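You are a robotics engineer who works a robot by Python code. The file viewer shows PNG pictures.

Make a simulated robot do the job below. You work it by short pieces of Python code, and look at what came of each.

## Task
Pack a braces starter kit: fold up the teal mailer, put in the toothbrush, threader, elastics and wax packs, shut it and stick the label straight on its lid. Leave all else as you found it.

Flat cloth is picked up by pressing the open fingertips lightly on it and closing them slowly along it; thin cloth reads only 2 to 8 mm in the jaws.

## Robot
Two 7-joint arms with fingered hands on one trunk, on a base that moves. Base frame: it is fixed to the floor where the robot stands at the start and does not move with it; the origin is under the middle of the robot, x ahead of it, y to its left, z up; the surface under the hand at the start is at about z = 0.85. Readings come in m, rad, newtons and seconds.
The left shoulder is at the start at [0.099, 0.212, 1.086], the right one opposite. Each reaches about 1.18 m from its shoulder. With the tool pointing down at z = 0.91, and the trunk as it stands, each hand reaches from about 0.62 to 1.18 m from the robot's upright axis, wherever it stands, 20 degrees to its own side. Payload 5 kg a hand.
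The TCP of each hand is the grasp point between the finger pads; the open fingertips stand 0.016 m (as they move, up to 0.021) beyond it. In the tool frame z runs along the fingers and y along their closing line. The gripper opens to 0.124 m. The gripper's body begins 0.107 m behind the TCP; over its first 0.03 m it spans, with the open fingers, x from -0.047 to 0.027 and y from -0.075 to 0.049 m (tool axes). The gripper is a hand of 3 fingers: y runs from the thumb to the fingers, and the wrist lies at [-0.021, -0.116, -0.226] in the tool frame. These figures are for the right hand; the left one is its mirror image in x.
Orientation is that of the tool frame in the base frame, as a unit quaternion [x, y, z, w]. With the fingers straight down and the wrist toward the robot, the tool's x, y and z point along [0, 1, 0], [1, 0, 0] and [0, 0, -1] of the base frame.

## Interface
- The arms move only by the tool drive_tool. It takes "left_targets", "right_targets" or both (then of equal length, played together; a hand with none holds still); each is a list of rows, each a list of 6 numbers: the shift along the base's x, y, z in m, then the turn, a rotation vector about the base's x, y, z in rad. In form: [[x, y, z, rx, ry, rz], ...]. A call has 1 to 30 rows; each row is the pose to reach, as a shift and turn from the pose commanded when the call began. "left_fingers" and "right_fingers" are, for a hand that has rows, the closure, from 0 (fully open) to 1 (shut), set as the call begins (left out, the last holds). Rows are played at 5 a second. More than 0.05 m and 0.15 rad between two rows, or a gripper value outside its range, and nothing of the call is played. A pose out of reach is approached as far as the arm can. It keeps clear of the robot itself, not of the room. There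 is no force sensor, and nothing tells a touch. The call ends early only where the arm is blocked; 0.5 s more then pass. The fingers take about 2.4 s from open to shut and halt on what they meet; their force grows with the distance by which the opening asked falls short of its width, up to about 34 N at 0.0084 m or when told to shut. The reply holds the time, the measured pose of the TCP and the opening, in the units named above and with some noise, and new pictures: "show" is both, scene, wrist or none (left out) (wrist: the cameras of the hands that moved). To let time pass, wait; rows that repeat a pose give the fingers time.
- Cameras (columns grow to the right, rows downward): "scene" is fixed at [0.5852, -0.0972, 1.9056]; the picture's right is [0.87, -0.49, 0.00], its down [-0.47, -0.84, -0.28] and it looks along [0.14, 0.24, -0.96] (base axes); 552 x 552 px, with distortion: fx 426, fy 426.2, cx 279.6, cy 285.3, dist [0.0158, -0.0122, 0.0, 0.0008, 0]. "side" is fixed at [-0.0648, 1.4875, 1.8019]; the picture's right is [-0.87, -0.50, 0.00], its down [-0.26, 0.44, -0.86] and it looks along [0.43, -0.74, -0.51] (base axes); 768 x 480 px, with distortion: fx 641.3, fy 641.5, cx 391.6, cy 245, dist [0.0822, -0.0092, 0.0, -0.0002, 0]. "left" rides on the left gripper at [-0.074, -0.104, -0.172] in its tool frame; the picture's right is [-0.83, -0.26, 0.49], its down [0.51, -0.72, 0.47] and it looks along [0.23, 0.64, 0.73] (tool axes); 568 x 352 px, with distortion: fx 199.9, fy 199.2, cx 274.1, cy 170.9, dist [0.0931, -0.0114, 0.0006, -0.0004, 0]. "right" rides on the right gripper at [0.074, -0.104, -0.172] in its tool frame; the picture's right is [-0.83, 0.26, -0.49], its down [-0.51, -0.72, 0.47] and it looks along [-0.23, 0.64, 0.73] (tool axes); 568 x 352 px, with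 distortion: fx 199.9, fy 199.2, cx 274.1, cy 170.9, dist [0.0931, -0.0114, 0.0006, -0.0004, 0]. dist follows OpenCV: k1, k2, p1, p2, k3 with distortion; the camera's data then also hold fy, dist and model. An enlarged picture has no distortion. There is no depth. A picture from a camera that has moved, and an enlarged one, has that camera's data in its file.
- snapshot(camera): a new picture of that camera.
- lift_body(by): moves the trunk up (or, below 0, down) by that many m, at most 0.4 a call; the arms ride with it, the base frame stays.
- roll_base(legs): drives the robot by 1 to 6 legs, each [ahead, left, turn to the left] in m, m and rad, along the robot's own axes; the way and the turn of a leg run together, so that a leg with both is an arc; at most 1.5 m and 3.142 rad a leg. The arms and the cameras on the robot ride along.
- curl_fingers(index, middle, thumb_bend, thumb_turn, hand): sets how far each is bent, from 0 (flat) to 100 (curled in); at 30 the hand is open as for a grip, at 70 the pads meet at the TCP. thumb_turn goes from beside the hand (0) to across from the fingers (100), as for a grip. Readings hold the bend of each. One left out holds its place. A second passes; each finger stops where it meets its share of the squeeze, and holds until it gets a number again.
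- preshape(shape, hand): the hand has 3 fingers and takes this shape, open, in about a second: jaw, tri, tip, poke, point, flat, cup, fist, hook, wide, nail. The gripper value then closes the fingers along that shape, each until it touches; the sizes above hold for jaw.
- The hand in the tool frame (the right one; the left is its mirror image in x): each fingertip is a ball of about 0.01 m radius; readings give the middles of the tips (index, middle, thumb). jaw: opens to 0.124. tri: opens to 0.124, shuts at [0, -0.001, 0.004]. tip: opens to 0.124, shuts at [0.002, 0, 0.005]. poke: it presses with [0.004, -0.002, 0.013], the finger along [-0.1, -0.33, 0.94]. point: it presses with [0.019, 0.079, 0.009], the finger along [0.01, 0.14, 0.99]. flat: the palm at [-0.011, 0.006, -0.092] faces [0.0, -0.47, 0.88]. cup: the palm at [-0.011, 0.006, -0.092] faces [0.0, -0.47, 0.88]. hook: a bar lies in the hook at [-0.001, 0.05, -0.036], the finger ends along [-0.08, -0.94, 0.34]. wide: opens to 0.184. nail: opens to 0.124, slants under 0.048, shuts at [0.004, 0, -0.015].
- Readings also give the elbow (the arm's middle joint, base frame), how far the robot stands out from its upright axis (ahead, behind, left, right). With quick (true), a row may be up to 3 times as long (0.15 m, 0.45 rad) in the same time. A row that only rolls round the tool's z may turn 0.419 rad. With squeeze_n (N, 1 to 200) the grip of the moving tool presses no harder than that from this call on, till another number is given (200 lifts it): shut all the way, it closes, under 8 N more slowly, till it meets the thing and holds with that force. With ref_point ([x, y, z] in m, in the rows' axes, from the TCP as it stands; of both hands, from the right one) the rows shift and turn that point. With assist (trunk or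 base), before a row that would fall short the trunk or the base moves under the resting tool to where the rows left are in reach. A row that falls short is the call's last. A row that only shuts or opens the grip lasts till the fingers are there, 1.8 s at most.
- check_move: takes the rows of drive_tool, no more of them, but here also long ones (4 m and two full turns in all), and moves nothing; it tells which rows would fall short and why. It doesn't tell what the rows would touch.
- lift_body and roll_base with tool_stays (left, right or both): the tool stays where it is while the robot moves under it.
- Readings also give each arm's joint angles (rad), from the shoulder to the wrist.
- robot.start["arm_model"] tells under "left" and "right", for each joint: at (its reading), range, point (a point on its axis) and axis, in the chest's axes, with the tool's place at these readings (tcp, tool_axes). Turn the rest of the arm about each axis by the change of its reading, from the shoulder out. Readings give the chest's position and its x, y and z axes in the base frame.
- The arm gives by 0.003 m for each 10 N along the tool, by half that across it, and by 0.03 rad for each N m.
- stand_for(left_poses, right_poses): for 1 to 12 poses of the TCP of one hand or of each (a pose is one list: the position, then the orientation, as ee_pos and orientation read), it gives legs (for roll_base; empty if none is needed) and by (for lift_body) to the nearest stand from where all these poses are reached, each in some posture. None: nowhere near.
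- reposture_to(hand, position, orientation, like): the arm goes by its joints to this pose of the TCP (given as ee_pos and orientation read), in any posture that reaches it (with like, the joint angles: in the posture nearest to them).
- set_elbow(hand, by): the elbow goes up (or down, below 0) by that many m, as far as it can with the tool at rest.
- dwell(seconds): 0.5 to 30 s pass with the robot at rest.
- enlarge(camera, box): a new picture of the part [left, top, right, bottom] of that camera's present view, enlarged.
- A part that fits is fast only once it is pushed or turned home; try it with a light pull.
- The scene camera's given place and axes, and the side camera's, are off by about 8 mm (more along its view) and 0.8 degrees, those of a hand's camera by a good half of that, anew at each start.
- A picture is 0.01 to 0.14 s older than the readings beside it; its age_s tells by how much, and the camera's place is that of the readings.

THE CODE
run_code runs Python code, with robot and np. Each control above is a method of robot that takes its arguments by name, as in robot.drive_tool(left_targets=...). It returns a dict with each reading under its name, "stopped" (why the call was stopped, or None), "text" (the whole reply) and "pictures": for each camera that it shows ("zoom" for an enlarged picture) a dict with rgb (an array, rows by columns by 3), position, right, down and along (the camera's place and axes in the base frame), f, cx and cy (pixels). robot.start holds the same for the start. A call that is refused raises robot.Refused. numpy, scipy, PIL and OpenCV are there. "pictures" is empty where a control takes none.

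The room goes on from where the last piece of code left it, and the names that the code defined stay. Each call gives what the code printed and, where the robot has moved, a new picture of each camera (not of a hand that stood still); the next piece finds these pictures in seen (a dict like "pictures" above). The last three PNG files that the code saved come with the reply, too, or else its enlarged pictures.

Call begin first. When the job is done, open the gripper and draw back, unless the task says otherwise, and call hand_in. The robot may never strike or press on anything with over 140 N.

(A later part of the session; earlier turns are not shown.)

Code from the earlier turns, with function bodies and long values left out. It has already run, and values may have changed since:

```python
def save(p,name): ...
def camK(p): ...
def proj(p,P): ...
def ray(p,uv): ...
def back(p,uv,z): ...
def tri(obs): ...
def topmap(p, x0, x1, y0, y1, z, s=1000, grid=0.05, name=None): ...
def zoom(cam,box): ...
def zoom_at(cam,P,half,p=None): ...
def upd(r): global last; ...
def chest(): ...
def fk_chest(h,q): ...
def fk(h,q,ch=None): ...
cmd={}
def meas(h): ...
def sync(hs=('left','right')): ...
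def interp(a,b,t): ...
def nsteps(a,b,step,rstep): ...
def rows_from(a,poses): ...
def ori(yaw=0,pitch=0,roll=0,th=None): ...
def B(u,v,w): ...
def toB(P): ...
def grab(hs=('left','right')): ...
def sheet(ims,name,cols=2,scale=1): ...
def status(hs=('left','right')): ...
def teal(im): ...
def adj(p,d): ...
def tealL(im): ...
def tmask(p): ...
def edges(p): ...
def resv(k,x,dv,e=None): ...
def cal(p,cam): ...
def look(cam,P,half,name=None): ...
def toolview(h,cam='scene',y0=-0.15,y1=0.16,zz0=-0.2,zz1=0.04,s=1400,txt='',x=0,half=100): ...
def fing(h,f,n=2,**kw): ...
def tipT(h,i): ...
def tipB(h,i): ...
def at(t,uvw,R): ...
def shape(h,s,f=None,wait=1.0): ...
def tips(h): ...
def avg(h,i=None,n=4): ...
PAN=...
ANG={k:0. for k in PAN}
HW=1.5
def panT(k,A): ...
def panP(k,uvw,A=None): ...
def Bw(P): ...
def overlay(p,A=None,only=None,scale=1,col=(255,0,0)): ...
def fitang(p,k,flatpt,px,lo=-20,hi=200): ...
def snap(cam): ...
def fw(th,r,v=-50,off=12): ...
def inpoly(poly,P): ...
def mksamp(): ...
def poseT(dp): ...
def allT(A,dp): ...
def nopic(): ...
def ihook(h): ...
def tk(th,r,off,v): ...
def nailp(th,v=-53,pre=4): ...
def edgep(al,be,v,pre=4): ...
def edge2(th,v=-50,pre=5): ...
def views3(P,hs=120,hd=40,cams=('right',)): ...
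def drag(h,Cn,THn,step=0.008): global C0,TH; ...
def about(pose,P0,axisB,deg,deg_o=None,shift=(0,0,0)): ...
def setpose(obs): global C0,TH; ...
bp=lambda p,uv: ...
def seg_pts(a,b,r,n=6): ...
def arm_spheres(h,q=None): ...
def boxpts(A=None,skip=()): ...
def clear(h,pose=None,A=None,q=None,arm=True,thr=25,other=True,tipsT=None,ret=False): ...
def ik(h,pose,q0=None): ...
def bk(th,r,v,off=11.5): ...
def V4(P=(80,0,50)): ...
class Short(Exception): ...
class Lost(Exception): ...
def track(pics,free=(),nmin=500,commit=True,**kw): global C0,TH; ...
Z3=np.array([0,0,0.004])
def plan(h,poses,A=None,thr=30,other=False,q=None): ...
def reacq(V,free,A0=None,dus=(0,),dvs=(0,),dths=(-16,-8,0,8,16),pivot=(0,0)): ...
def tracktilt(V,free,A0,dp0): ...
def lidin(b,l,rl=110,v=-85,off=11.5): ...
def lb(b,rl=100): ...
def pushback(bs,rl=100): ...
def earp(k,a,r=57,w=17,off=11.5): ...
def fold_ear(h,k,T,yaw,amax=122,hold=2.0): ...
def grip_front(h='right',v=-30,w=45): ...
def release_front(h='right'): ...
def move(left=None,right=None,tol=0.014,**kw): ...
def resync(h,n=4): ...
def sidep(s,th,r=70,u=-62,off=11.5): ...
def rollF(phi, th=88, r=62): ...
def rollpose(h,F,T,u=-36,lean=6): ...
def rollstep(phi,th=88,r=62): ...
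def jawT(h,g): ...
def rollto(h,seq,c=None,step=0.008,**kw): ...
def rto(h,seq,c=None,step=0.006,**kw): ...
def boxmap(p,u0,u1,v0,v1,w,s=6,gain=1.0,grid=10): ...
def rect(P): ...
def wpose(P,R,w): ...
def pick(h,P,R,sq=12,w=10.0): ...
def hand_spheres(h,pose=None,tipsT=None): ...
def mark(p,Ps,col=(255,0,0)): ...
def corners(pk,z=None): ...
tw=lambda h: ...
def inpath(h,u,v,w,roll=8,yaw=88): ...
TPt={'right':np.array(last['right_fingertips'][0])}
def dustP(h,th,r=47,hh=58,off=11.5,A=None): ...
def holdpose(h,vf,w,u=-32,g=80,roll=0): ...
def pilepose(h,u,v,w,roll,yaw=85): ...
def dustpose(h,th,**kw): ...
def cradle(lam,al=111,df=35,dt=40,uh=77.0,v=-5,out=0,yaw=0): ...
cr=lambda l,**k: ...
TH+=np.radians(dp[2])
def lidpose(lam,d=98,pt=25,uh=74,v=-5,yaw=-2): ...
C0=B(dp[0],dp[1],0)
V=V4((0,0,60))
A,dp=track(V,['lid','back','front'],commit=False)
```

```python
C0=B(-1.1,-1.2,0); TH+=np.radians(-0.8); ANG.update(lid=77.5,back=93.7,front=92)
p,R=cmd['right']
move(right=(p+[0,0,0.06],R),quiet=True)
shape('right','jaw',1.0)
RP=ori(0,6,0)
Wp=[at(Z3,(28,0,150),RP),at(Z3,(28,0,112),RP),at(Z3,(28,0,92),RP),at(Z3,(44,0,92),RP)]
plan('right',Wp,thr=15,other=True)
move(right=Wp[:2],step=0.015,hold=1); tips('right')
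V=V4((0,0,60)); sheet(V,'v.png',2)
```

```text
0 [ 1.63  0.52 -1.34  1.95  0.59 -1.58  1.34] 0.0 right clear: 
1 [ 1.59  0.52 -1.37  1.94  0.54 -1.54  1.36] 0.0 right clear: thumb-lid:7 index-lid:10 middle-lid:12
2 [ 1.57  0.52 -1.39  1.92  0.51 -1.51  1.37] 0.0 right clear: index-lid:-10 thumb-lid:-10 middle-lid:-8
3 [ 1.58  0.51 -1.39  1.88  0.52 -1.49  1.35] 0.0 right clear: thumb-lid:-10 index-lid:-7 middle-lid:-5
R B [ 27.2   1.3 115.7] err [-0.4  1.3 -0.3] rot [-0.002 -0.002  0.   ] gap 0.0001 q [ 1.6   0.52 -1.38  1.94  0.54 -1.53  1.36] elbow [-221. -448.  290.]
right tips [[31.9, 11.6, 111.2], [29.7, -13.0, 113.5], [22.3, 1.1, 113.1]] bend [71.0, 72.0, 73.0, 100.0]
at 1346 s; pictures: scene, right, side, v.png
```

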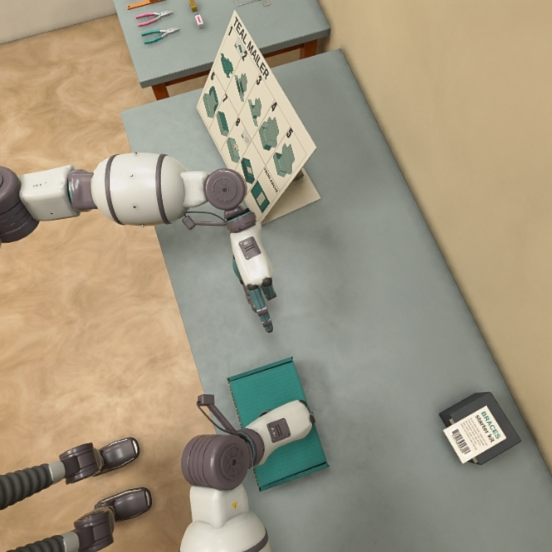

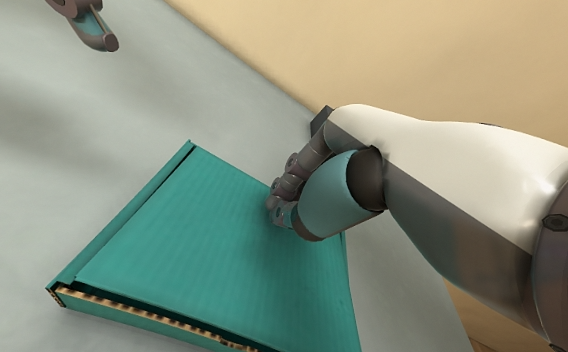

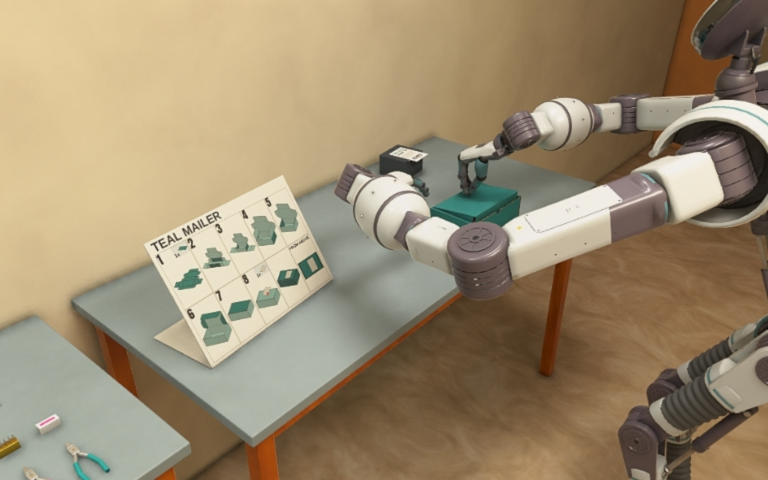

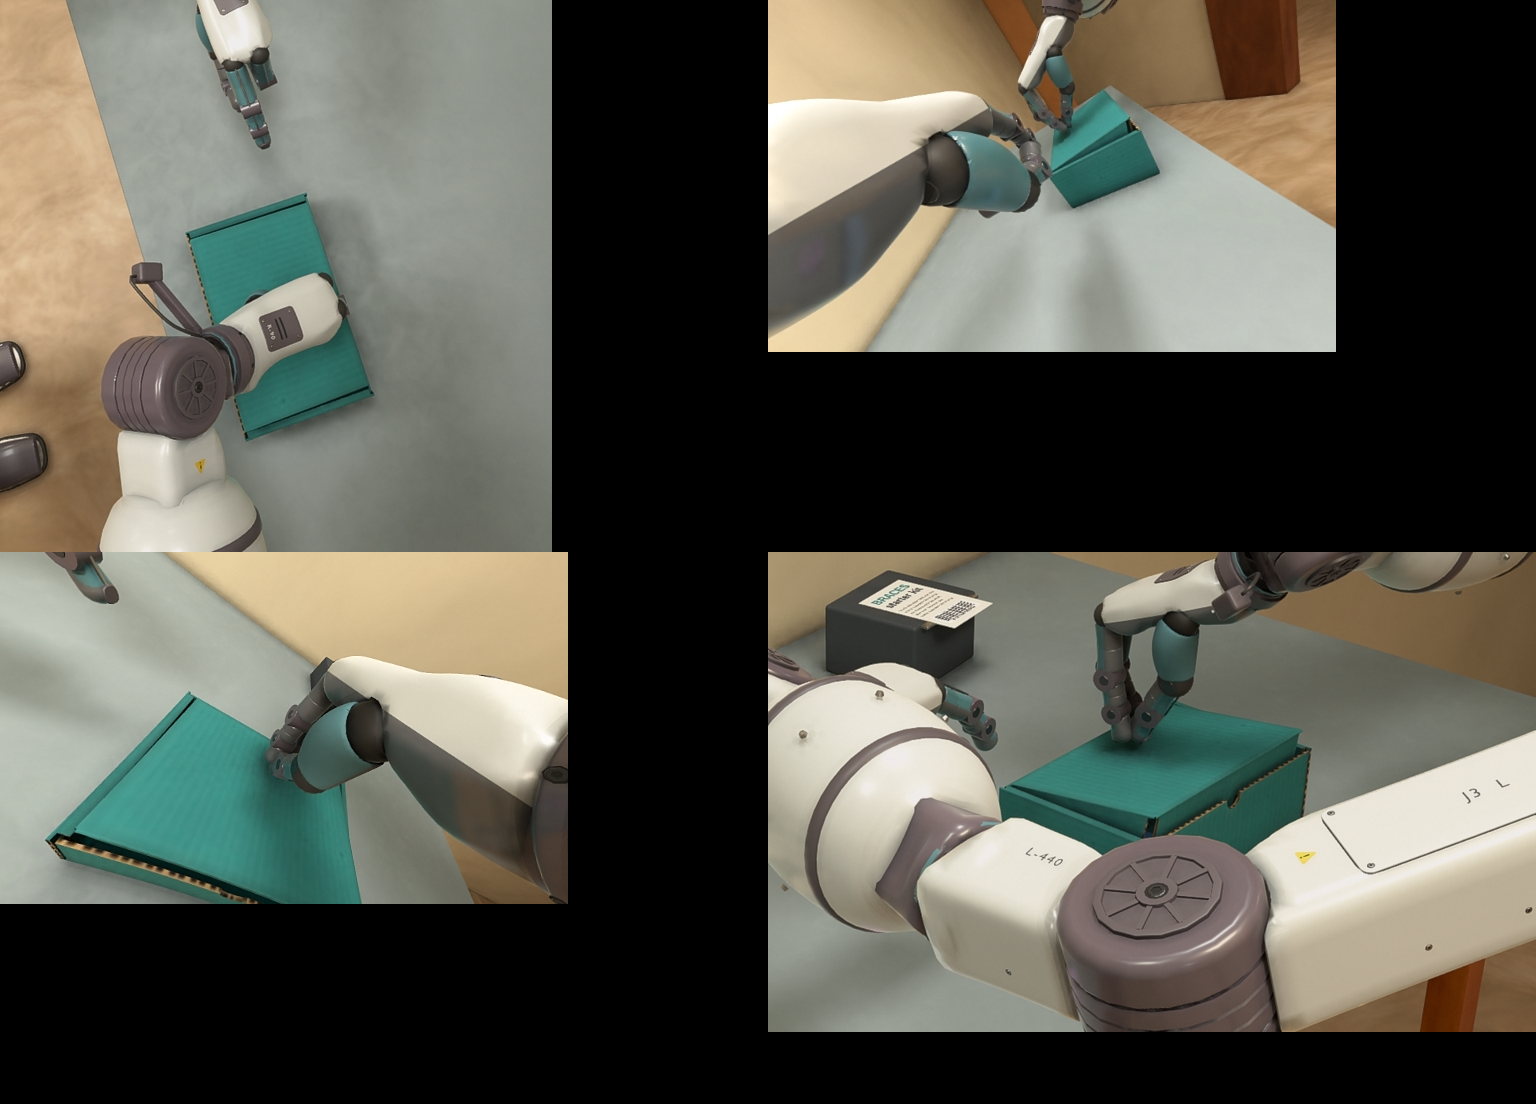

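```python
move(right=at(Z3,(28,0,93),RP),step=0.004,hold=1); tips('right')
move(right=at(Z3,(28,0,87),RP),step=0.002,hold=1); tips('right')
V1=V4((0,0,60)); A1,dp1=track(V1,['lid','back','front'],commit=False,A0=dict(ANG,lid=90))
move(right=at(Z3,(44,0,87),RP),step=0.002,hold=2); tips('right')
V=V4((0,0,60)); A,dp=track(V,['lid','back','front'],commit=False,A0=dict(ANG,lid=96,back=87))
sheet([V1[0],V1[3],V[0],V[3]],'v.png',2)
nopic()
```

```text
R B [28.6  0.5 97.5] err [1.  0.5 0.5] rot [-0.003 -0.     0.   ] gap 0.0001 q [ 1.59  0.52 -1.4   1.92  0.52 -1.51  1.38] elbow [-222. -446.  282.]
right tips [[33.3, 10.8, 92.9], [31.0, -13.8, 95.3], [23.7, 0.3, 94.9]] bend [71.0, 72.0, 73.0, 100.0]
R B [28.2  0.4 97.3] err [0.6 0.4 6.3] rot [ 0.002 -0.006 -0.001] gap 0.0001 q [ 1.59  0.52 -1.4   1.92  0.51 -1.51  1.38] elbow [-228. -449.  280.]
right tips [[32.9, 10.7, 92.8], [30.6, -13.9, 95.0], [23.4, 0.2, 94.6]] bend [71.0, 72.0, 73.0, 100.0]
dp [1.6 3.  0.4 0.  0.  0. ] {'lid': (86.7, 0.4), 'back': (93.0, 0.3), 'front': (90.7, 0.1)} n 352 med 0.66
R B [41.6  1.2 97.9] err [-2.   1.2  6.9] rot [0.004 0.001 0.003] gap 0.0001 q [ 1.59  0.51 -1.39  1.89  0.52 -1.49  1.35] elbow [-223. -445.  280.]
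right tips [[46.3, 11.5, 93.4], [44.1, -13.1, 95.6], [37.0, -0.1, 96.1]] bend [71.0, 72.0, 73.0, 100.0]
dp [1.8 3.8 0.1 0.  0.  0. ] {'lid': (99.6, 0.7), 'back': (85.4, 0.4), 'front': (92.3, 0.1)} n 296 med 0.48
at 1351 s; pictures: scene, right, side, v.png, n.png
```

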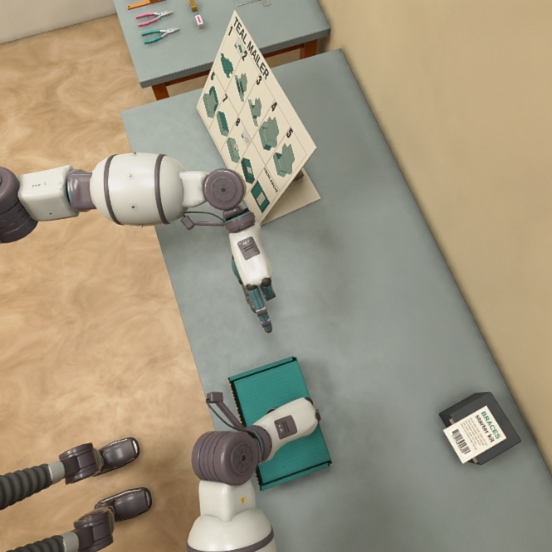

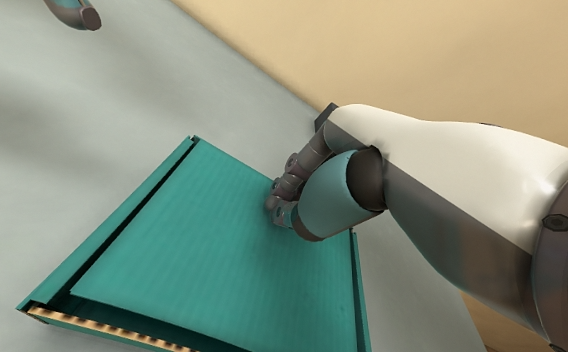

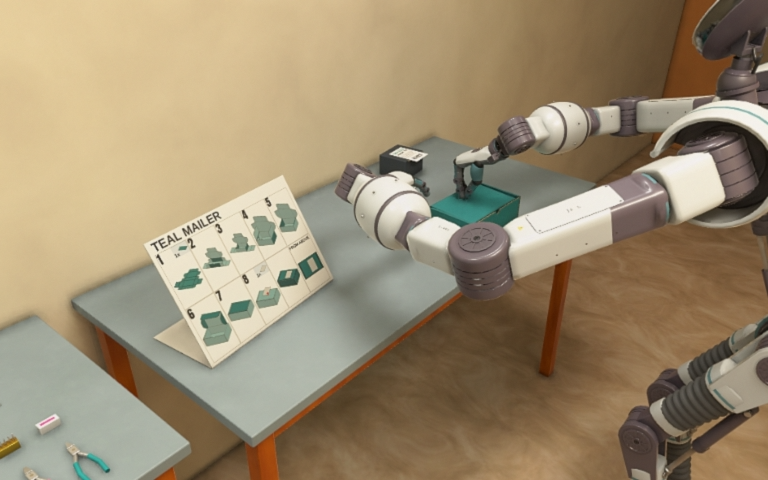

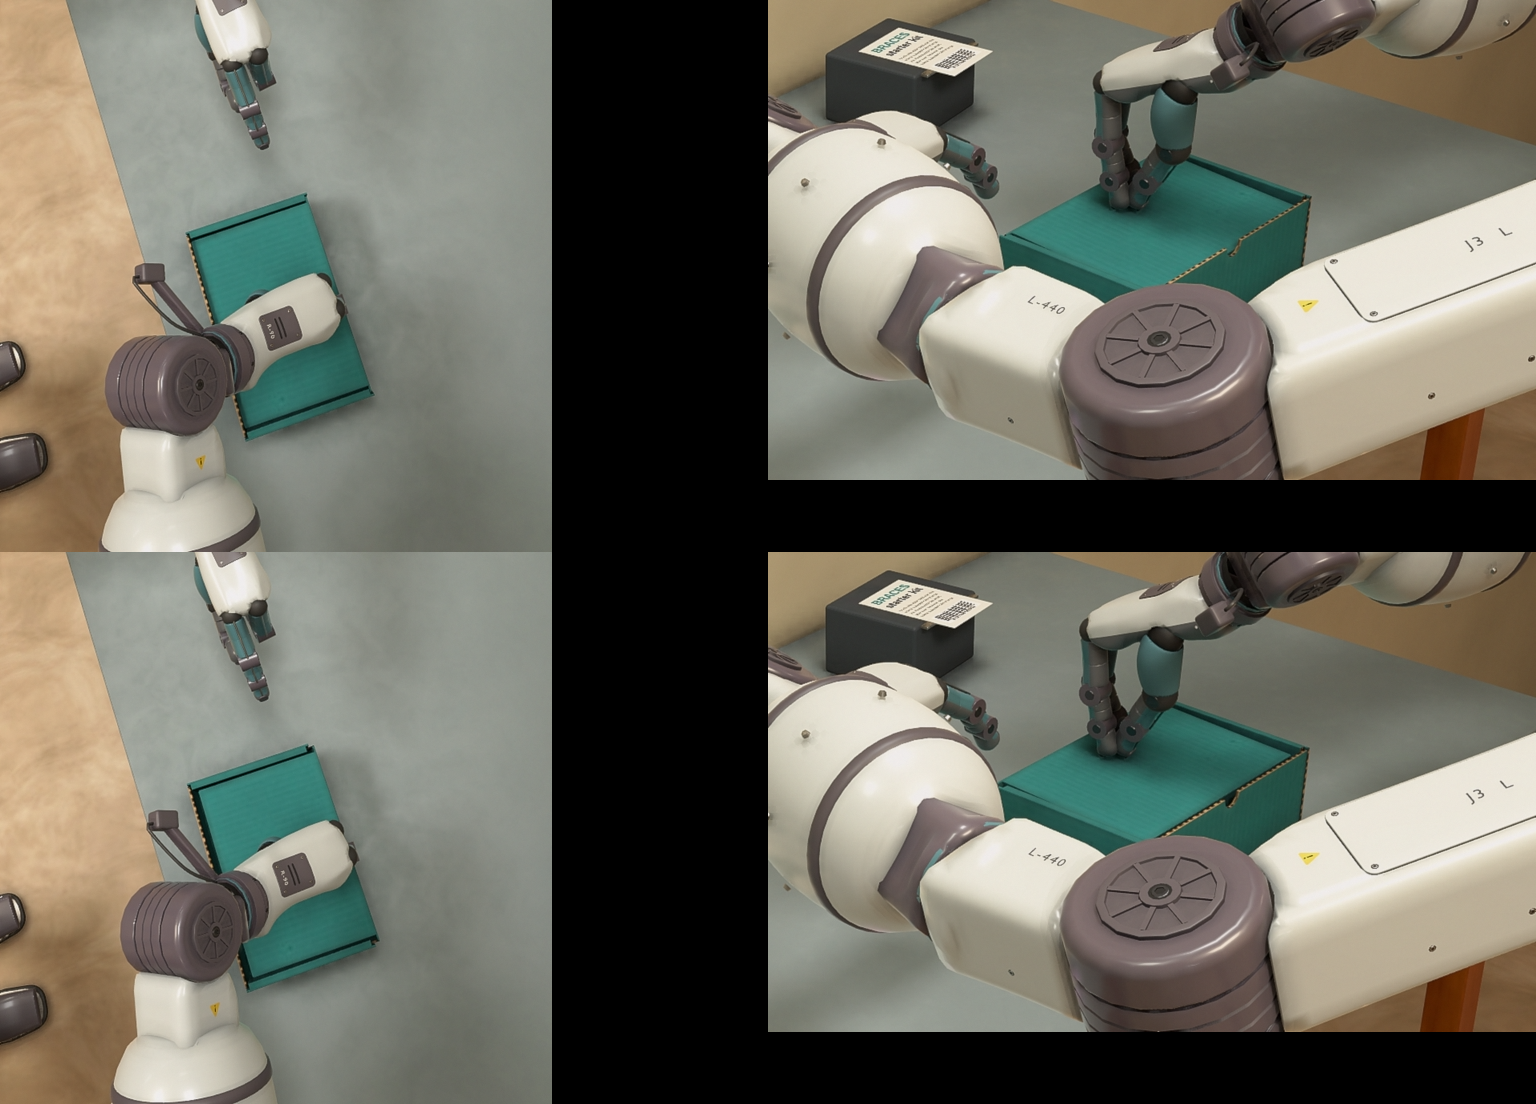

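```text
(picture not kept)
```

```python
upd(robot.dwell(seconds=15))
Z=[look('scene',B(30,100,85),45),look('scene',B(30,-100,85),45),look('left',B(0,100,60),60),look('side',B(20,0,85),55)]
sheet(Z,'v.png',2); status(['right']); tips('right')
```

```text
R B [41.9  1.1 97.8] err [-1.6  1.1  6.8] rot [0.004 0.001 0.001] gap 0.0001 q [ 1.59  0.51 -1.39  1.89  0.52 -1.49  1.35] elbow [-223. -445.  280.]
right tips [[46.6, 11.5, 93.3], [44.4, -13.1, 95.5], [37.3, -0.1, 96.0]] bend [71.0, 72.0, 73.0, 100.0]
at 1366 s; pictures: scene, side, v.png
```

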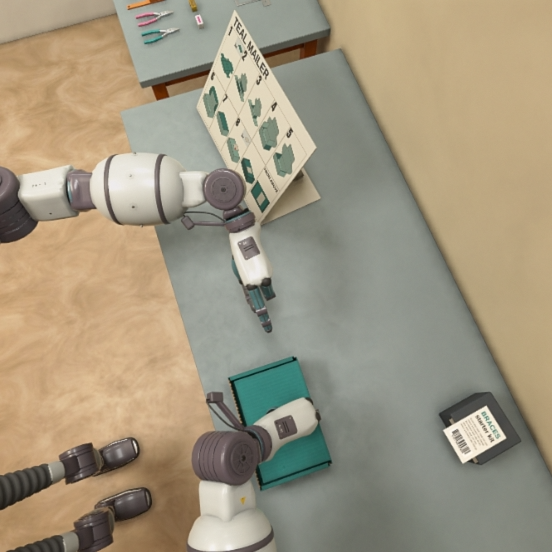

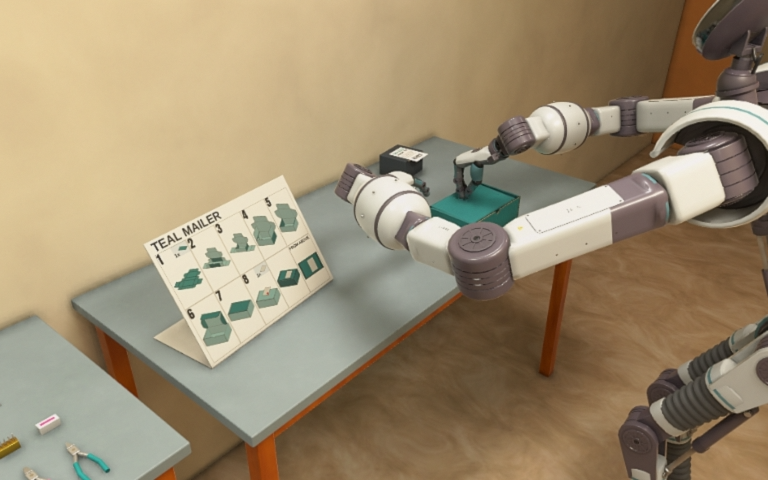

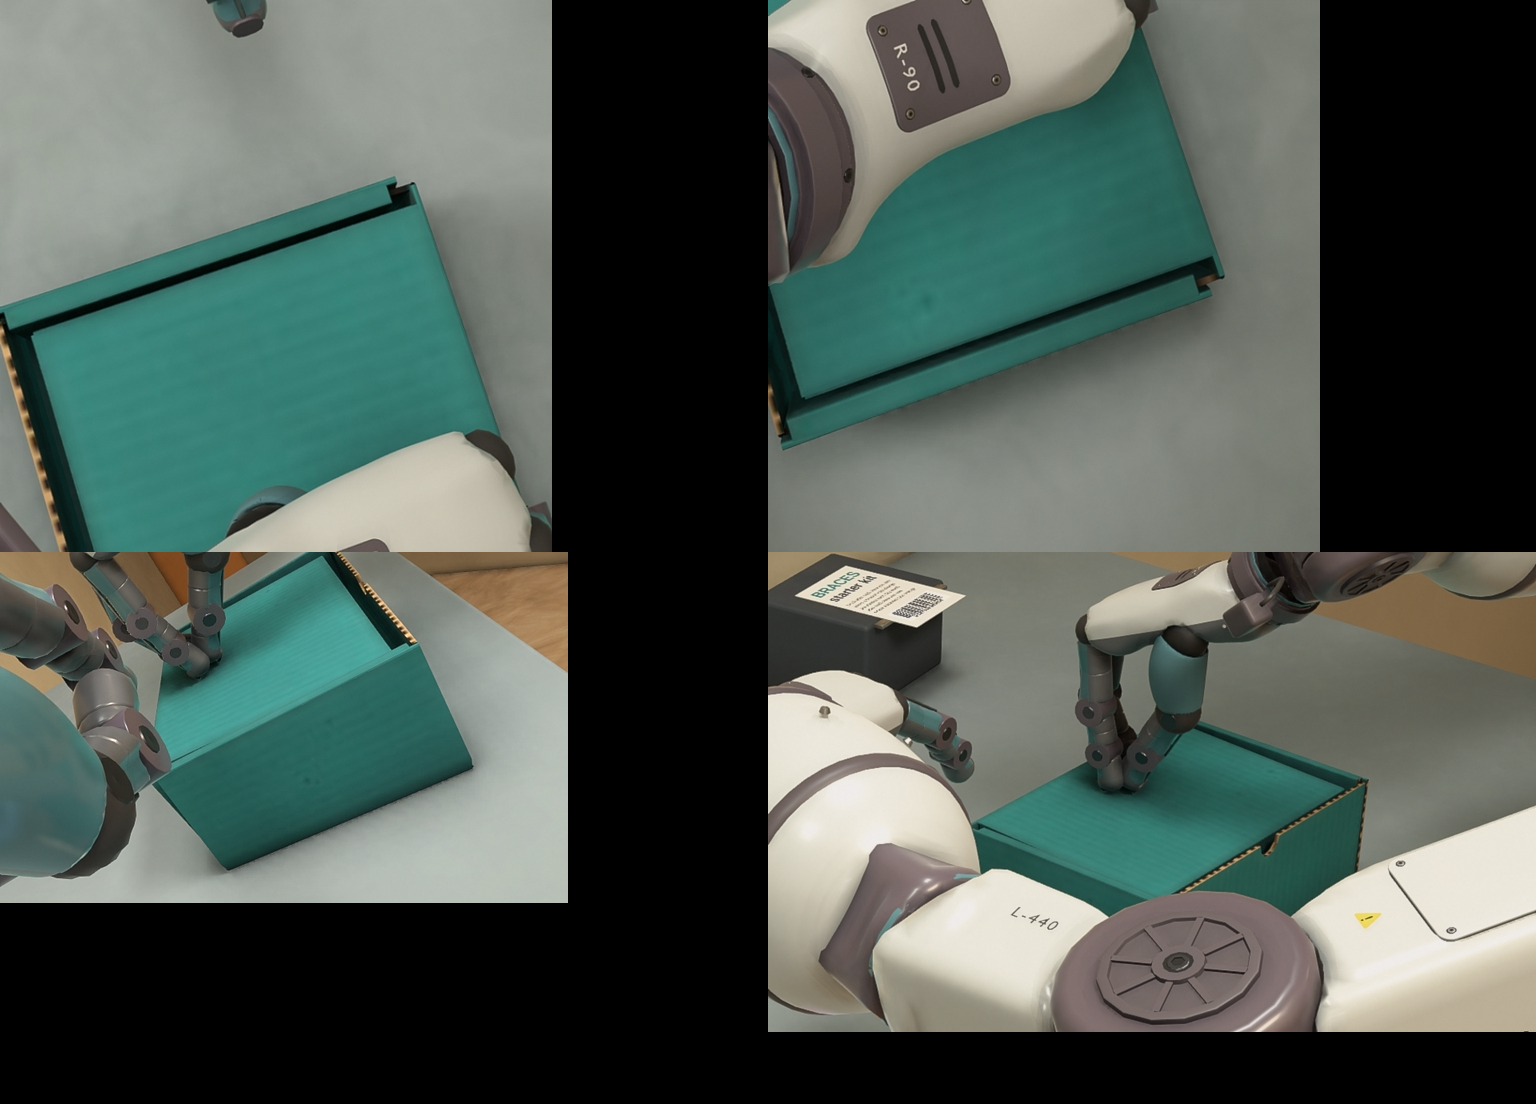

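```python
move(right=at(Z3,(47,0,87),RP),step=0.001,hold=2); tips('right')
V=V4((0,0,60)); A,dp=track(V,['lid','back','front'],commit=False,A0=dict(ANG,lid=100,back=85))
Z=[look('scene',B(30,100,85),45),look('scene',B(30,-100,85),45)]
upd(robot.dwell(seconds=20))
move(right=at(Z3,(27,0,88),RP),step=0.002,hold=2); tips('right')
move(right=at(Z3,(27,0,125),RP),step=0.003,hold=2); upd(robot.dwell(seconds=3))
V=V4((0,0,60)); A,dp=track(V,['lid','back','front'],commit=False,A0=dict(ANG,lid=85,back=93))
sheet(Z+[V[2],V[3]],'v.png',2); nopic()
```

```text
R B [44.4  0.5 99.2] err [-2.2  0.5  8.2] rot [ 0.005 -0.001  0.004] gap 0.0001 q [ 1.6   0.51 -1.4   1.88  0.53 -1.48  1.36] elbow [-225. -443.  284.]
right tips [[49.1, 10.9, 94.7], [46.9, -13.7, 96.9], [39.8, -0.8, 97.4]] bend [71.0, 72.0, 73.0, 100.0]
dp [ 3.2  3.7 -0.   0.   0.   0. ] {'lid': (98.2, 0.8), 'back': (86.3, 0.4), 'front': (92.2, 0.1)} n 276 med 0.47
R B [28.8 -0.5 97.9] err [ 2.2 -0.5  5.9] rot [ 0.004 -0.012 -0.001] gap 0.0001 q [ 1.58  0.52 -1.4   1.93  0.5  -1.51  1.38] elbow [-227. -449.  280.]
right tips [[34.1, 9.1, 93.7], [31.3, -14.8, 95.6], [25.1, -1.4, 95.8]] bend [71.0, 72.0, 73.0, 100.0]
R B [ 27.   -1.1 127.7] err [ 0.4 -1.1 -1.3] rot [-0.002 -0.002  0.   ] gap 0.0001 q [ 1.62  0.52 -1.38  1.95  0.56 -1.55  1.36] elbow [-222. -447.  296.]
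dp [ 4.5  3.1 -0.1  0.   0.   0. ] {'lid': (78.7, 0.5), 'back': (95.5, 0.3), 'front': (90.3, 0.1)} n 291 med 0.6
at 1395 s; pictures: scene, right, side, v.png, n.png
```

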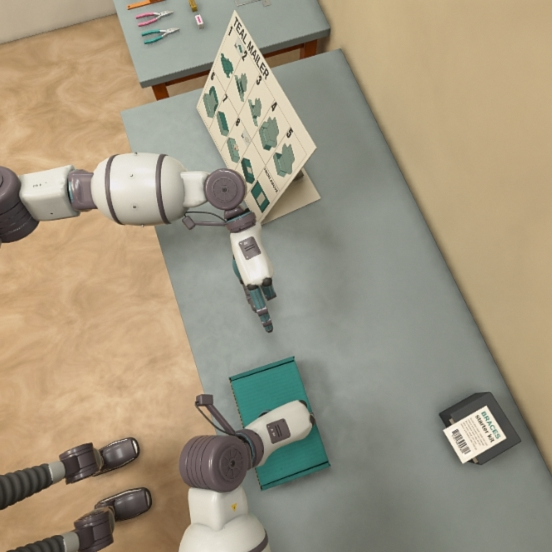

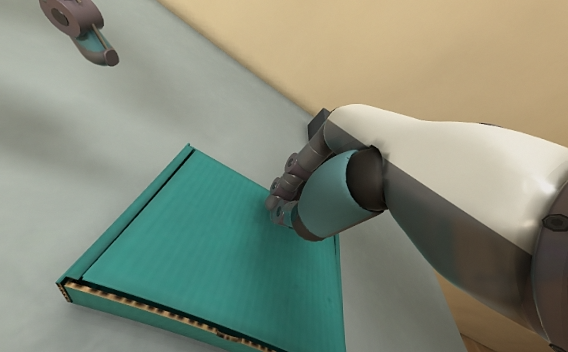

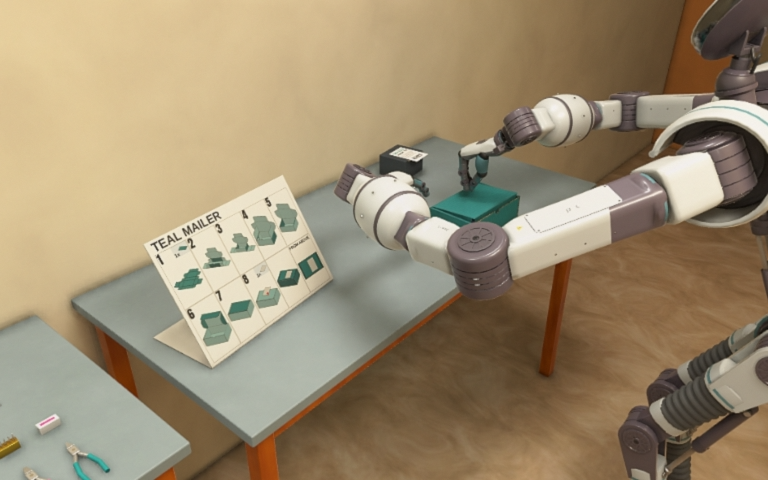

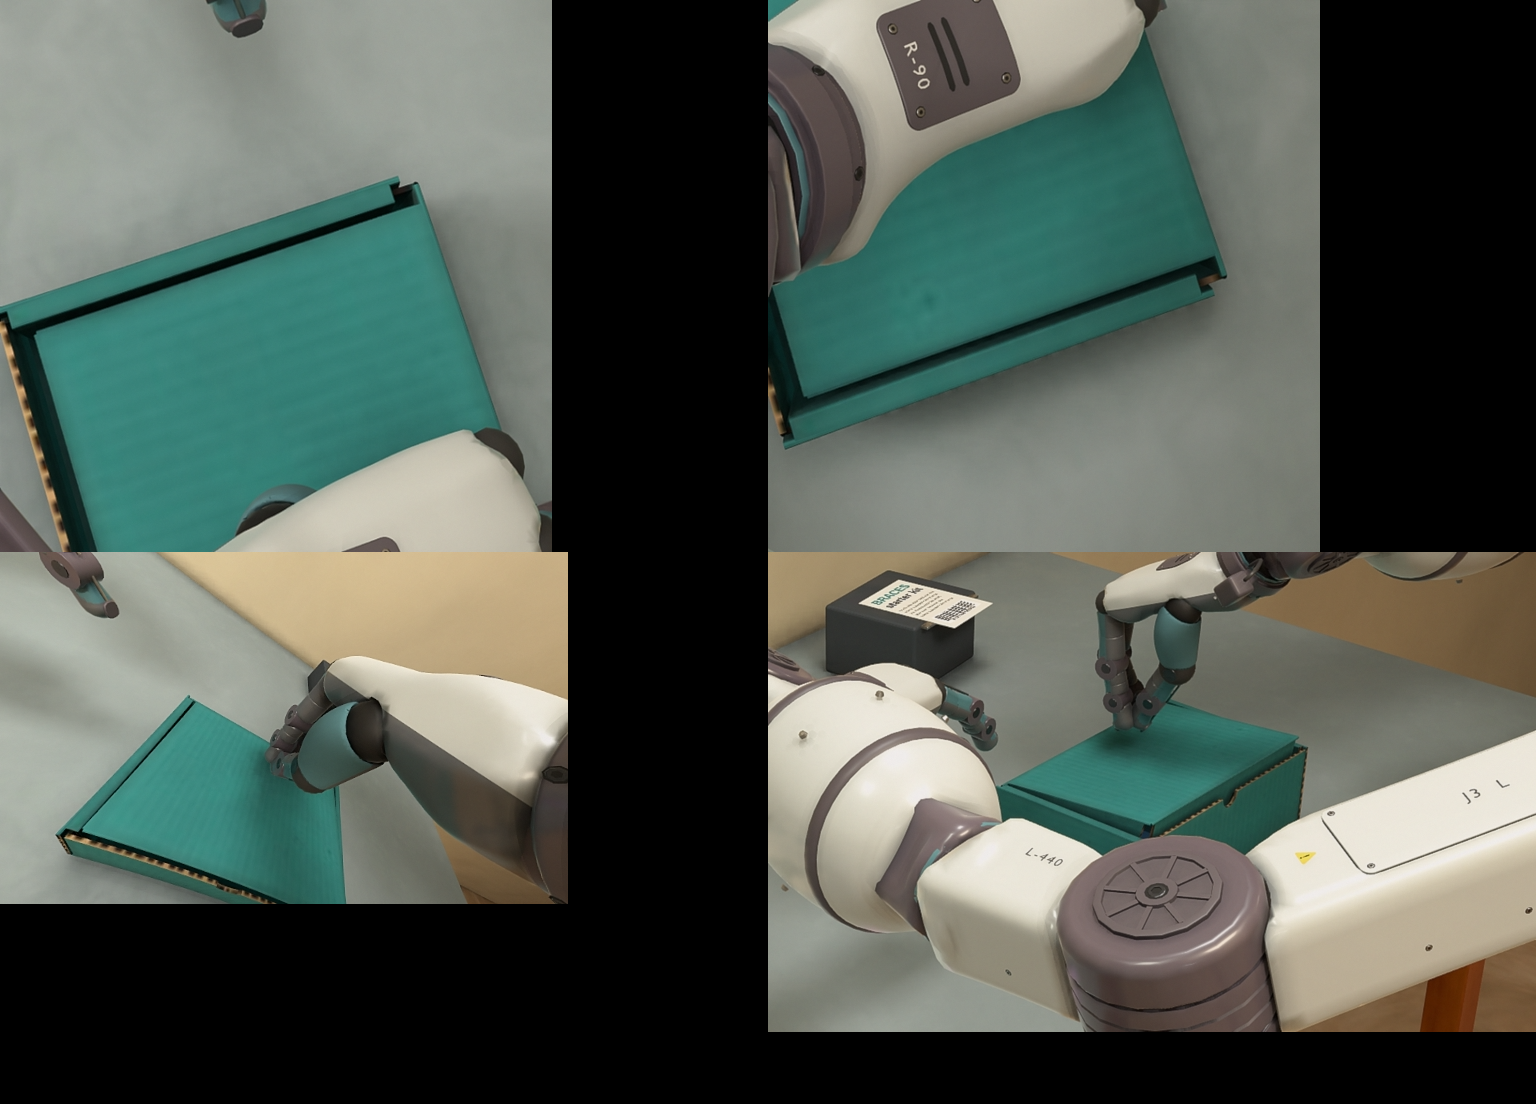

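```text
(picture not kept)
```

```python
p,R=cmd['right']; move(right=(p+R.apply([0,-0.06,-0.06]),R),quiet=True)
V=V4((0,0,60)); A,dp=track(V,['lid','back','front','sideL'],commit=False,A0=dict(ANG,lid=79,back=95,front=91),dp0=[4,3,0,0,0,0])
C0=B(dp[0],dp[1],0); TH+=np.radians(dp[2]); ANG.update(A)
p,R=cmd['left']; move(left=(p+R.apply([0,0,-0.03])+[0,0,0.02],R),quiet=True)
shape('left','jaw',0.7); tips('left')
fL=(tipT('left',0)+tipT('left',1))/2; print(fL,tipT('left',0),tipT('left',1),tipT('left',2))
RL=ori(-88,50,0)
Wp=[at(fL,(-35,150,140),RL),at(fL,(-35,124,115),RL),at(fL,(-35,124,97),RL)]
plan('left',Wp,thr=25,other=True)
plan('left',Wp[-1:]*3,A=[dict(ANG,back=85,lid=l) for l in (70,45,0)],thr=20)
print(robot.check_move(left_targets=rows_from(cmd['left'],Wp))['text'][:400])
```

```text
dp [4.8 1.7 0.  0.  0.  0. ] {'lid': (79.9, 0.4), 'back': (94.6, 0.3), 'front': (91.2, 0.1), 'sideL': (89.5, 0.3)} n 355 med 0.39
left tips [[39.7, 240.2, 188.8], [61.4, 243.1, 188.9], [39.8, 293.4, 166.2]] bend [58.0, 58.0, 58.0, 100.0]
[0.0029 0.0287 0.0044] [-0.008   0.0285  0.0044] [0.0139 0.0288 0.0045] [ 0.     -0.0287  0.0027]
0 [ 1.09  0.95 -0.84  1.51  2.65 -1.16 -1.62] 0.0 left clear: 
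1 [ 1.08  0.91 -0.86  1.51  2.63 -1.13 -1.64] 0.0 left clear: index-dustL:13 index-lid:15 middle-dustL:15 index-topL:18 middle-lid:18 middle-topL:18 index-sideL:19 middle-sideL:19 index-inL:20 middle-inL:20
2 [ 1.07  0.9  -0.87  1.48  2.63 -1.14 -1.67] 0.0 left clear: index-sideL:1 index-topL:1 middle-topL:1 middle-sideL:2 index-dustL:3 middle-dustL:3 index-inL:5 middle-inL:6 index-lid:7 middle-lid:8 index-efL:9 middle-efL:11 index-front:23 index-tuck:23
0 [ 1.06  0.89 -0.85  1.48  2.62 -1.14 -1.66] 0.0 left clear: index-sideL:1 index-topL:1 middle-topL:1 index-dustL:2 middle-sideL:2 middle-dustL:3 index-inL:5 middle-inL:6 index-efL:9 index-tuck:10 middle-efL:11 index-lid:19 middle-lid:20
1 [ 1.06  0.89 -0.85  1.48  2.62 -1.14 -1.66] 0.0 left clear: index-sideL:1 index-topL:1 middle-topL:1 middle-sideL:2 middle-dustL:3 index-inL:5 middle-inL:6 index-efL:9 index-dustL:11 middle-efL:11
2 [ 1.06  0.89 -0.85  1.48  2.62 -1.14 -1.66] 0.0 left clear: index-sideL:1 index-topL:1 middle-topL:1 middle-sideL:2 index-inL:5 middle-inL:6 index-efL:9 middle-efL:11
every row is in reach
left fingertips at the last pose, as now bent (base frame): [[0.56, 0.012, 0.948], [0.583, 0.008, 0.948], [0.575, 0.048, 0.905]]
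at 1403 s; pictures: scene, right, left, side, 2062_zoom.png, 2066_zoom.png
```

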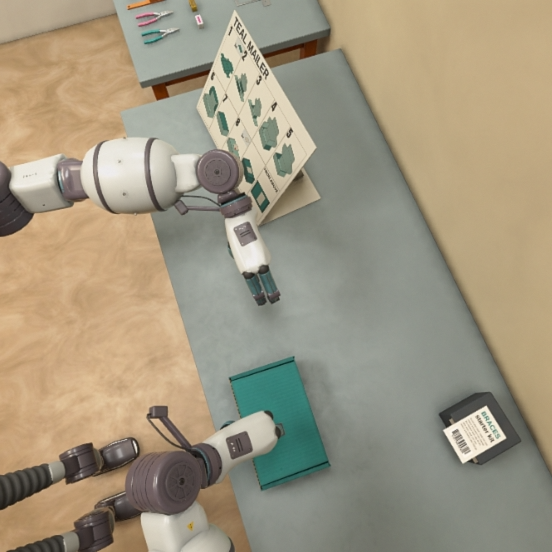

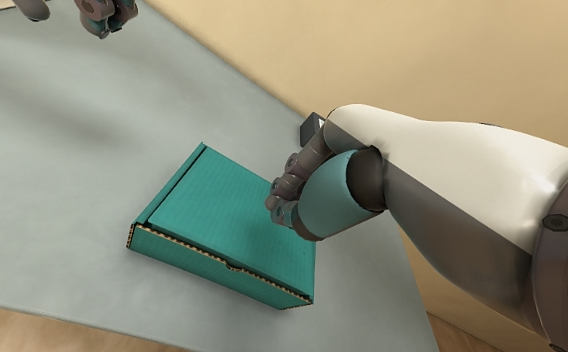

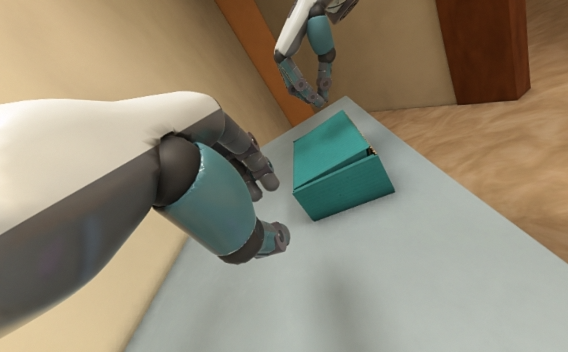

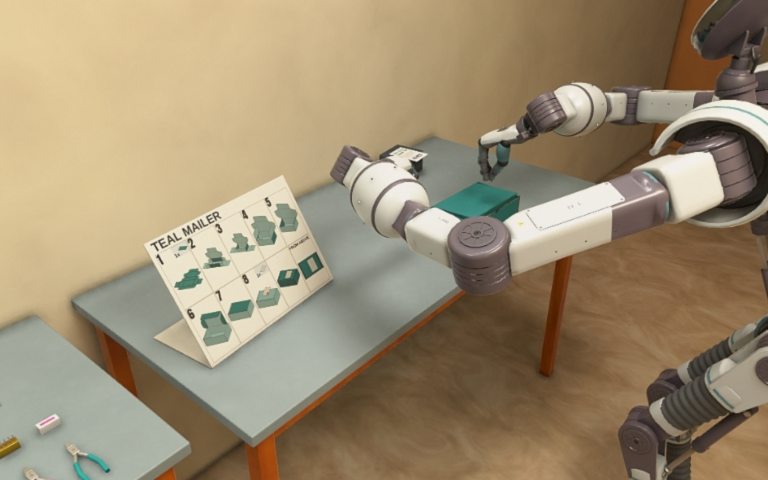

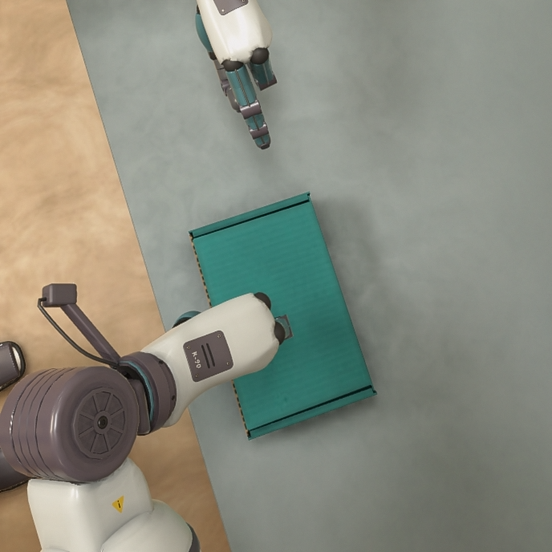

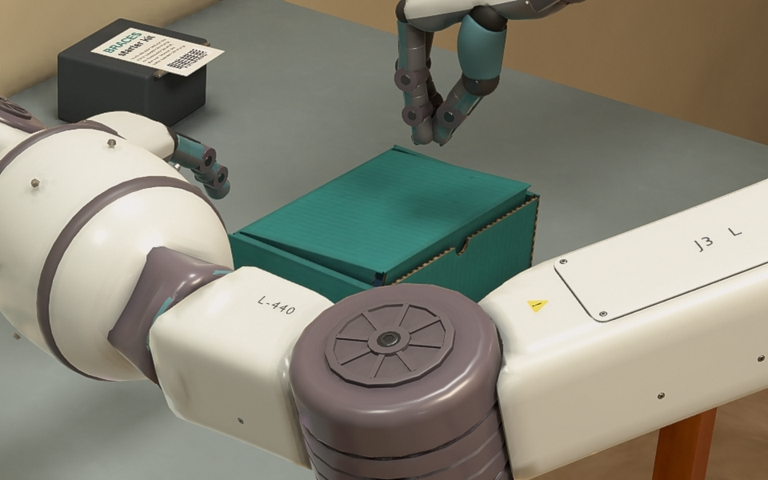

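```python
move(left=[Wp[0],at(fL,(-35,124,108),RL)],step=0.015,hold=1); tips('left')
p,R=cmd['right']
move(right=at(Z3,(-120,20,190),ori(0,30,0)),quiet=True)
shape('right','point',None); tips('right'); print(TPt['right'],tipT('right',0))
def openpose(lam,i=3,uh=85.5,v=45,al=108,r=None,pt=None):
    l=np.radians(lam); a=np.radians(al); d=lambda x:np.array([-np.sin(x),np.cos(x)]); n=lambda x:np.array([np.cos(x),np.sin(x)])
    pt=np.interp(lam,[-25,30,85],[18,36,48]) if pt is None else pt
    r=6+((84.5-lam)-(48-pt))*np.pi/180*10 if r is None else r
    P=np.array([uh,84.2])+147.3*d(l)+r*d(l+a)+(11.5-i)*n(l+a)
    return at(TPt['right'],(P[0],v,P[1]),ori(8,pt,0)),P
Ls=[84.5,70,50,30,10,-10,-25]
for l in Ls: print(l,np.round(openpose(l)[1],1))
plan('right',[openpose(84.5,i=-10,uh=72)[0]]+[openpose(l)[0] for l in Ls],A=[ANG]+[dict(ANG,back=85,lid=l+5) for l in Ls],thr=22,other=(Wp[-1][0],Wp[-1][1]))
V=[look('scene',B(-35,120,90),40),snap('left'),snap('right'),look('left',B(-35,120,90),60)]
sheet([overlay(v,ANG,['lid','topL','sideL','front']) for v in V],'v.png',2); nopic()
```

```text
L B [-39.5 145.4  88.7] err [-0.8 -0.3 -0.2] rot [ 0.001 -0.007 -0.   ] gap 0.0374 q [ 0.98  0.85 -0.7   1.5   2.51 -1.18 -1.58] elbow [-451.  522.  173.]
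left tips [[-46.9, 123.4, 107.6], [-25.0, 123.9, 107.9], [-39.9, 161.8, 65.0]] bend [58.0, 58.0, 58.0, 100.0]
right tips [[-53.7, 40.2, 232.0], [-162.3, 7.8, 248.4], [-105.2, 44.6, 239.5]] bend [28.0, 100.0, 100.0, 87.0]
[0.0191 0.0775 0.0004] [ 0.0183  0.0778 -0.0004]
84.5 [-68.1  90.6]
70 [-61.7 126.9]
50 [-39.2 172.2]
30 [ -3.4 207.5]
10 [ 42.  229.4]
-10 [ 92.  235.2]
-25 [129.1 228.6]
0 [ 1.51  0.48 -2.05  2.21 -0.61 -1.79  1.84] 0.0 right clear: index-front:8 index-tuck:10 index-lid:14
1 [ 1.54  0.5  -2.03  2.18 -0.58 -1.73  1.86] 0.0 right clear: index-tuck:-2 index-front:1 index-lid:2
2 [ 1.59  0.52 -1.97  2.26 -0.46 -1.73  1.81] 0.0 right clear: index-tuck:-2 index-lid:3
3 [ 1.67  0.54 -1.87  2.31 -0.25 -1.69  1.75] 0.0 right clear: index-tuck:-2 index-lid:4
4 [ 1.75  0.57 -1.77  2.29 -0.05 -1.61  1.7 ] 0.0 right clear: index-tuck:-2 index-lid:6
5 [ 1.82  0.58 -1.67  2.22  0.2  -1.51  1.62] 0.0 right clear: index-tuck:-2 index-lid:8
6 [ 1.87  0.57 -1.61  2.09  0.4  -1.4   1.52] 0.0 right clear: index-tuck:-2 index-lid:10 thumb-tuck:15
7 [ 1.89  0.55 -1.59  1.97  0.53 -1.33  1.44] 0.0 right clear: index-tuck:-2 thumb-tuck:6 index-lid:12
at 1410 s; pictures: scene, right, left, side, v.png, n.png
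```

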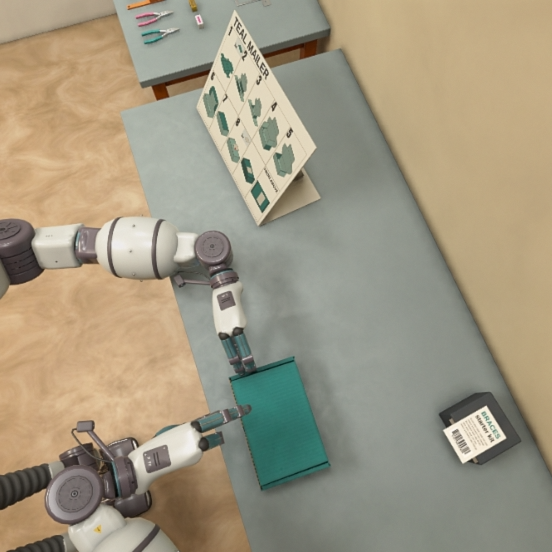

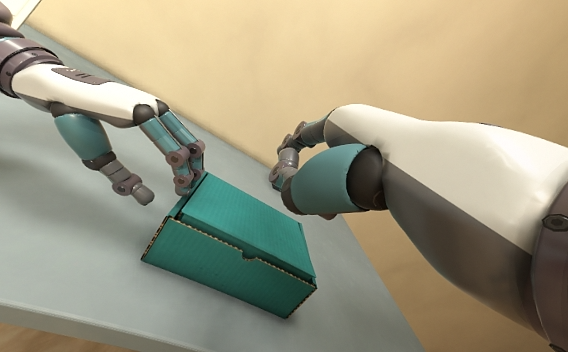

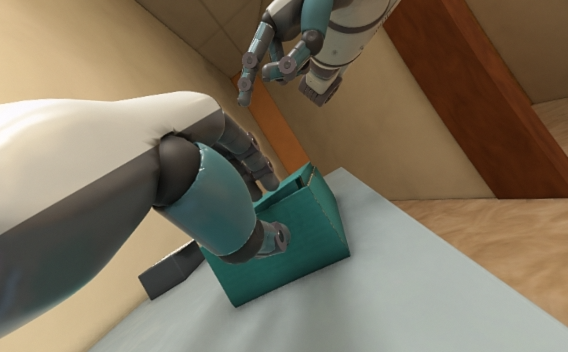

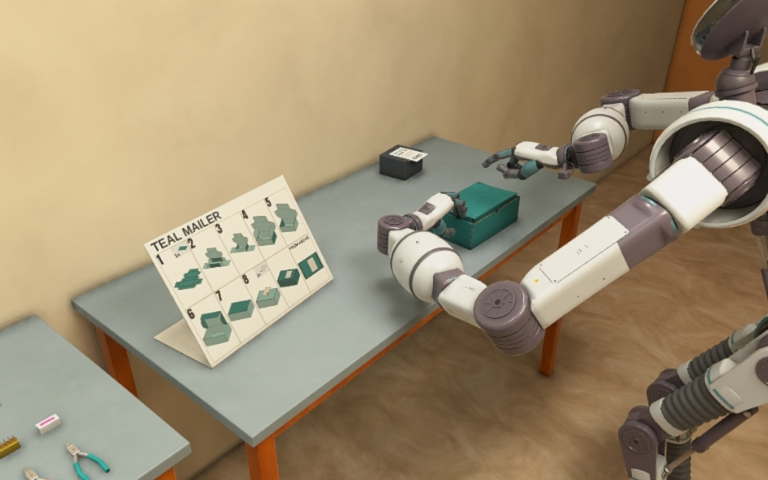

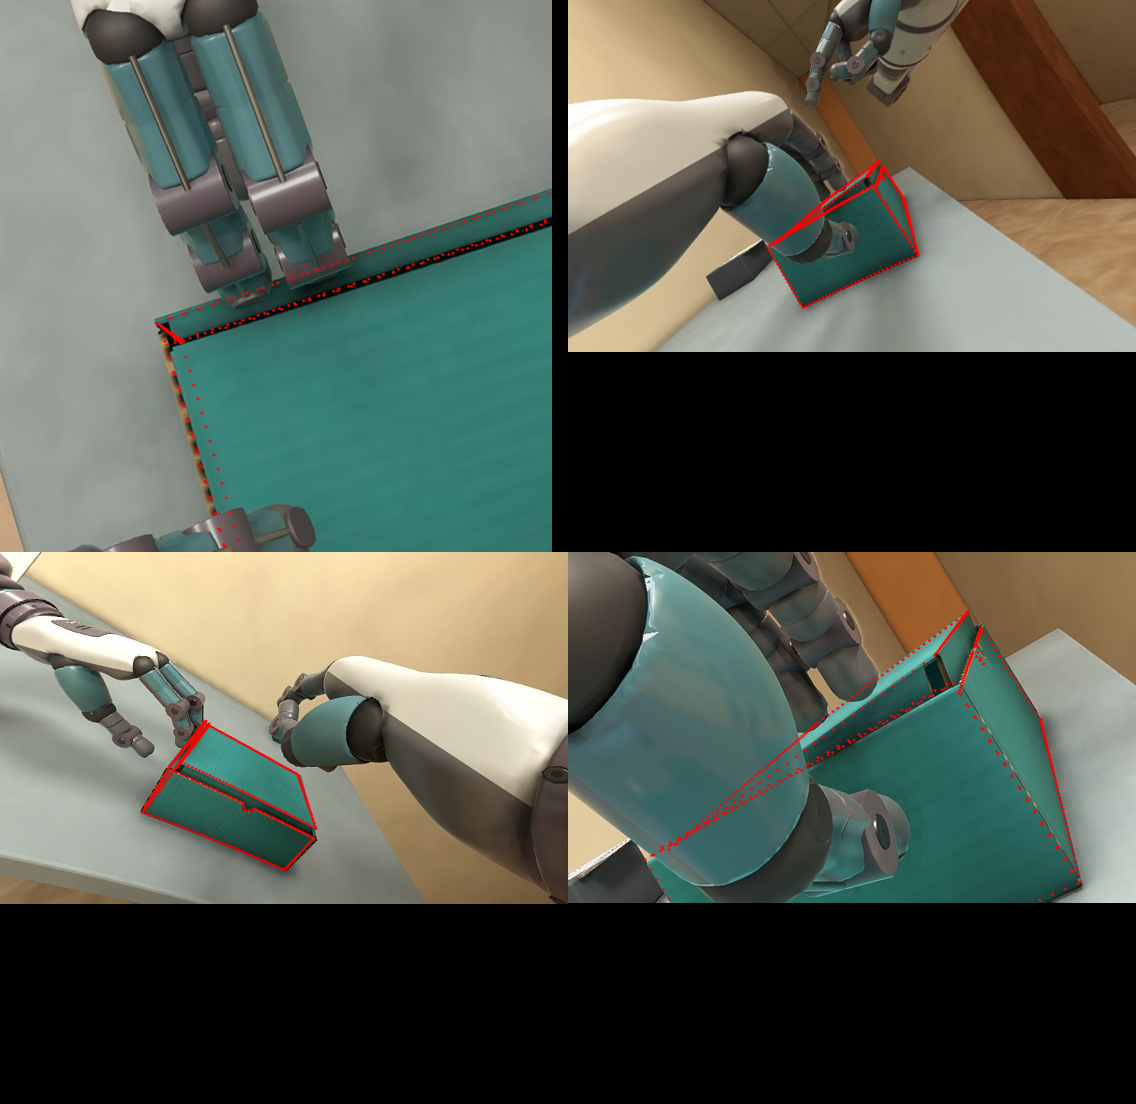

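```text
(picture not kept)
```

```python
move(left=at(fL,(-35,123.2,98),RL),step=0.003,hold=1); tips('left')
move(left=at(fL,(-35,123.2,92),RL),step=0.002,hold=1); tips('left')
R0=ori(8,48,0)
move(right=[at(TPt['right'],(-115,0,150),R0),at(TPt['right'],(-108,0,94),R0),at(TPt['right'],(-94,0,91.5),R0)],step=0.012,hold=1); tips('right')
V=[look('scene',B(-60,60,90),55),look('right',B(-80,0,90),60),look('side',B(-40,40,80),40),look('left',B(-60,100,90),60)]
sheet(V,'v.png',2); nopic()
```

```text
L B [-37.8 143.5  79.5] err [ 0.9 -1.4  0.6] rot [-0.    -0.004 -0.004] gap 0.0374 q [ 0.98  0.84 -0.7   1.49  2.5  -1.18 -1.59] elbow [-449.  517.  171.]
left tips [[-45.2, 121.6, 98.5], [-23.3, 122.0, 98.7], [-38.2, 159.9, 55.8]] bend [58.0, 58.0, 58.0, 100.0]
L B [-39.8 145.3  74.7] err [-1.1  0.4  1.8] rot [-0.003 -0.007 -0.005] gap 0.0379 q [ 0.97  0.84 -0.7   1.48  2.5  -1.19 -1.6 ] elbow [-452.  515.  167.]
left tips [[-47.3, 123.4, 93.7], [-24.1, 123.3, 94.5], [-40.2, 161.7, 50.9]] bend [58.0, 57.0, 58.0, 100.0]
R B [-143.   -27.8   34. ] err [-0.  -1.6 -0.2] rot [-0.006 -0.001 -0.003] gap 0.0001 q [ 1.44  0.62 -1.99  2.26 -0.7  -1.7   1.8 ] elbow [-288. -495.  220.]
right tips [[-94.4, -2.3, 92.1], [-197.4, -48.8, 73.9], [-145.7, -4.8, 83.0]] bend [28.0, 100.0, 100.0, 87.0]
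at 1416 s; pictures: scene, right, left, side, v.png, n.png
```

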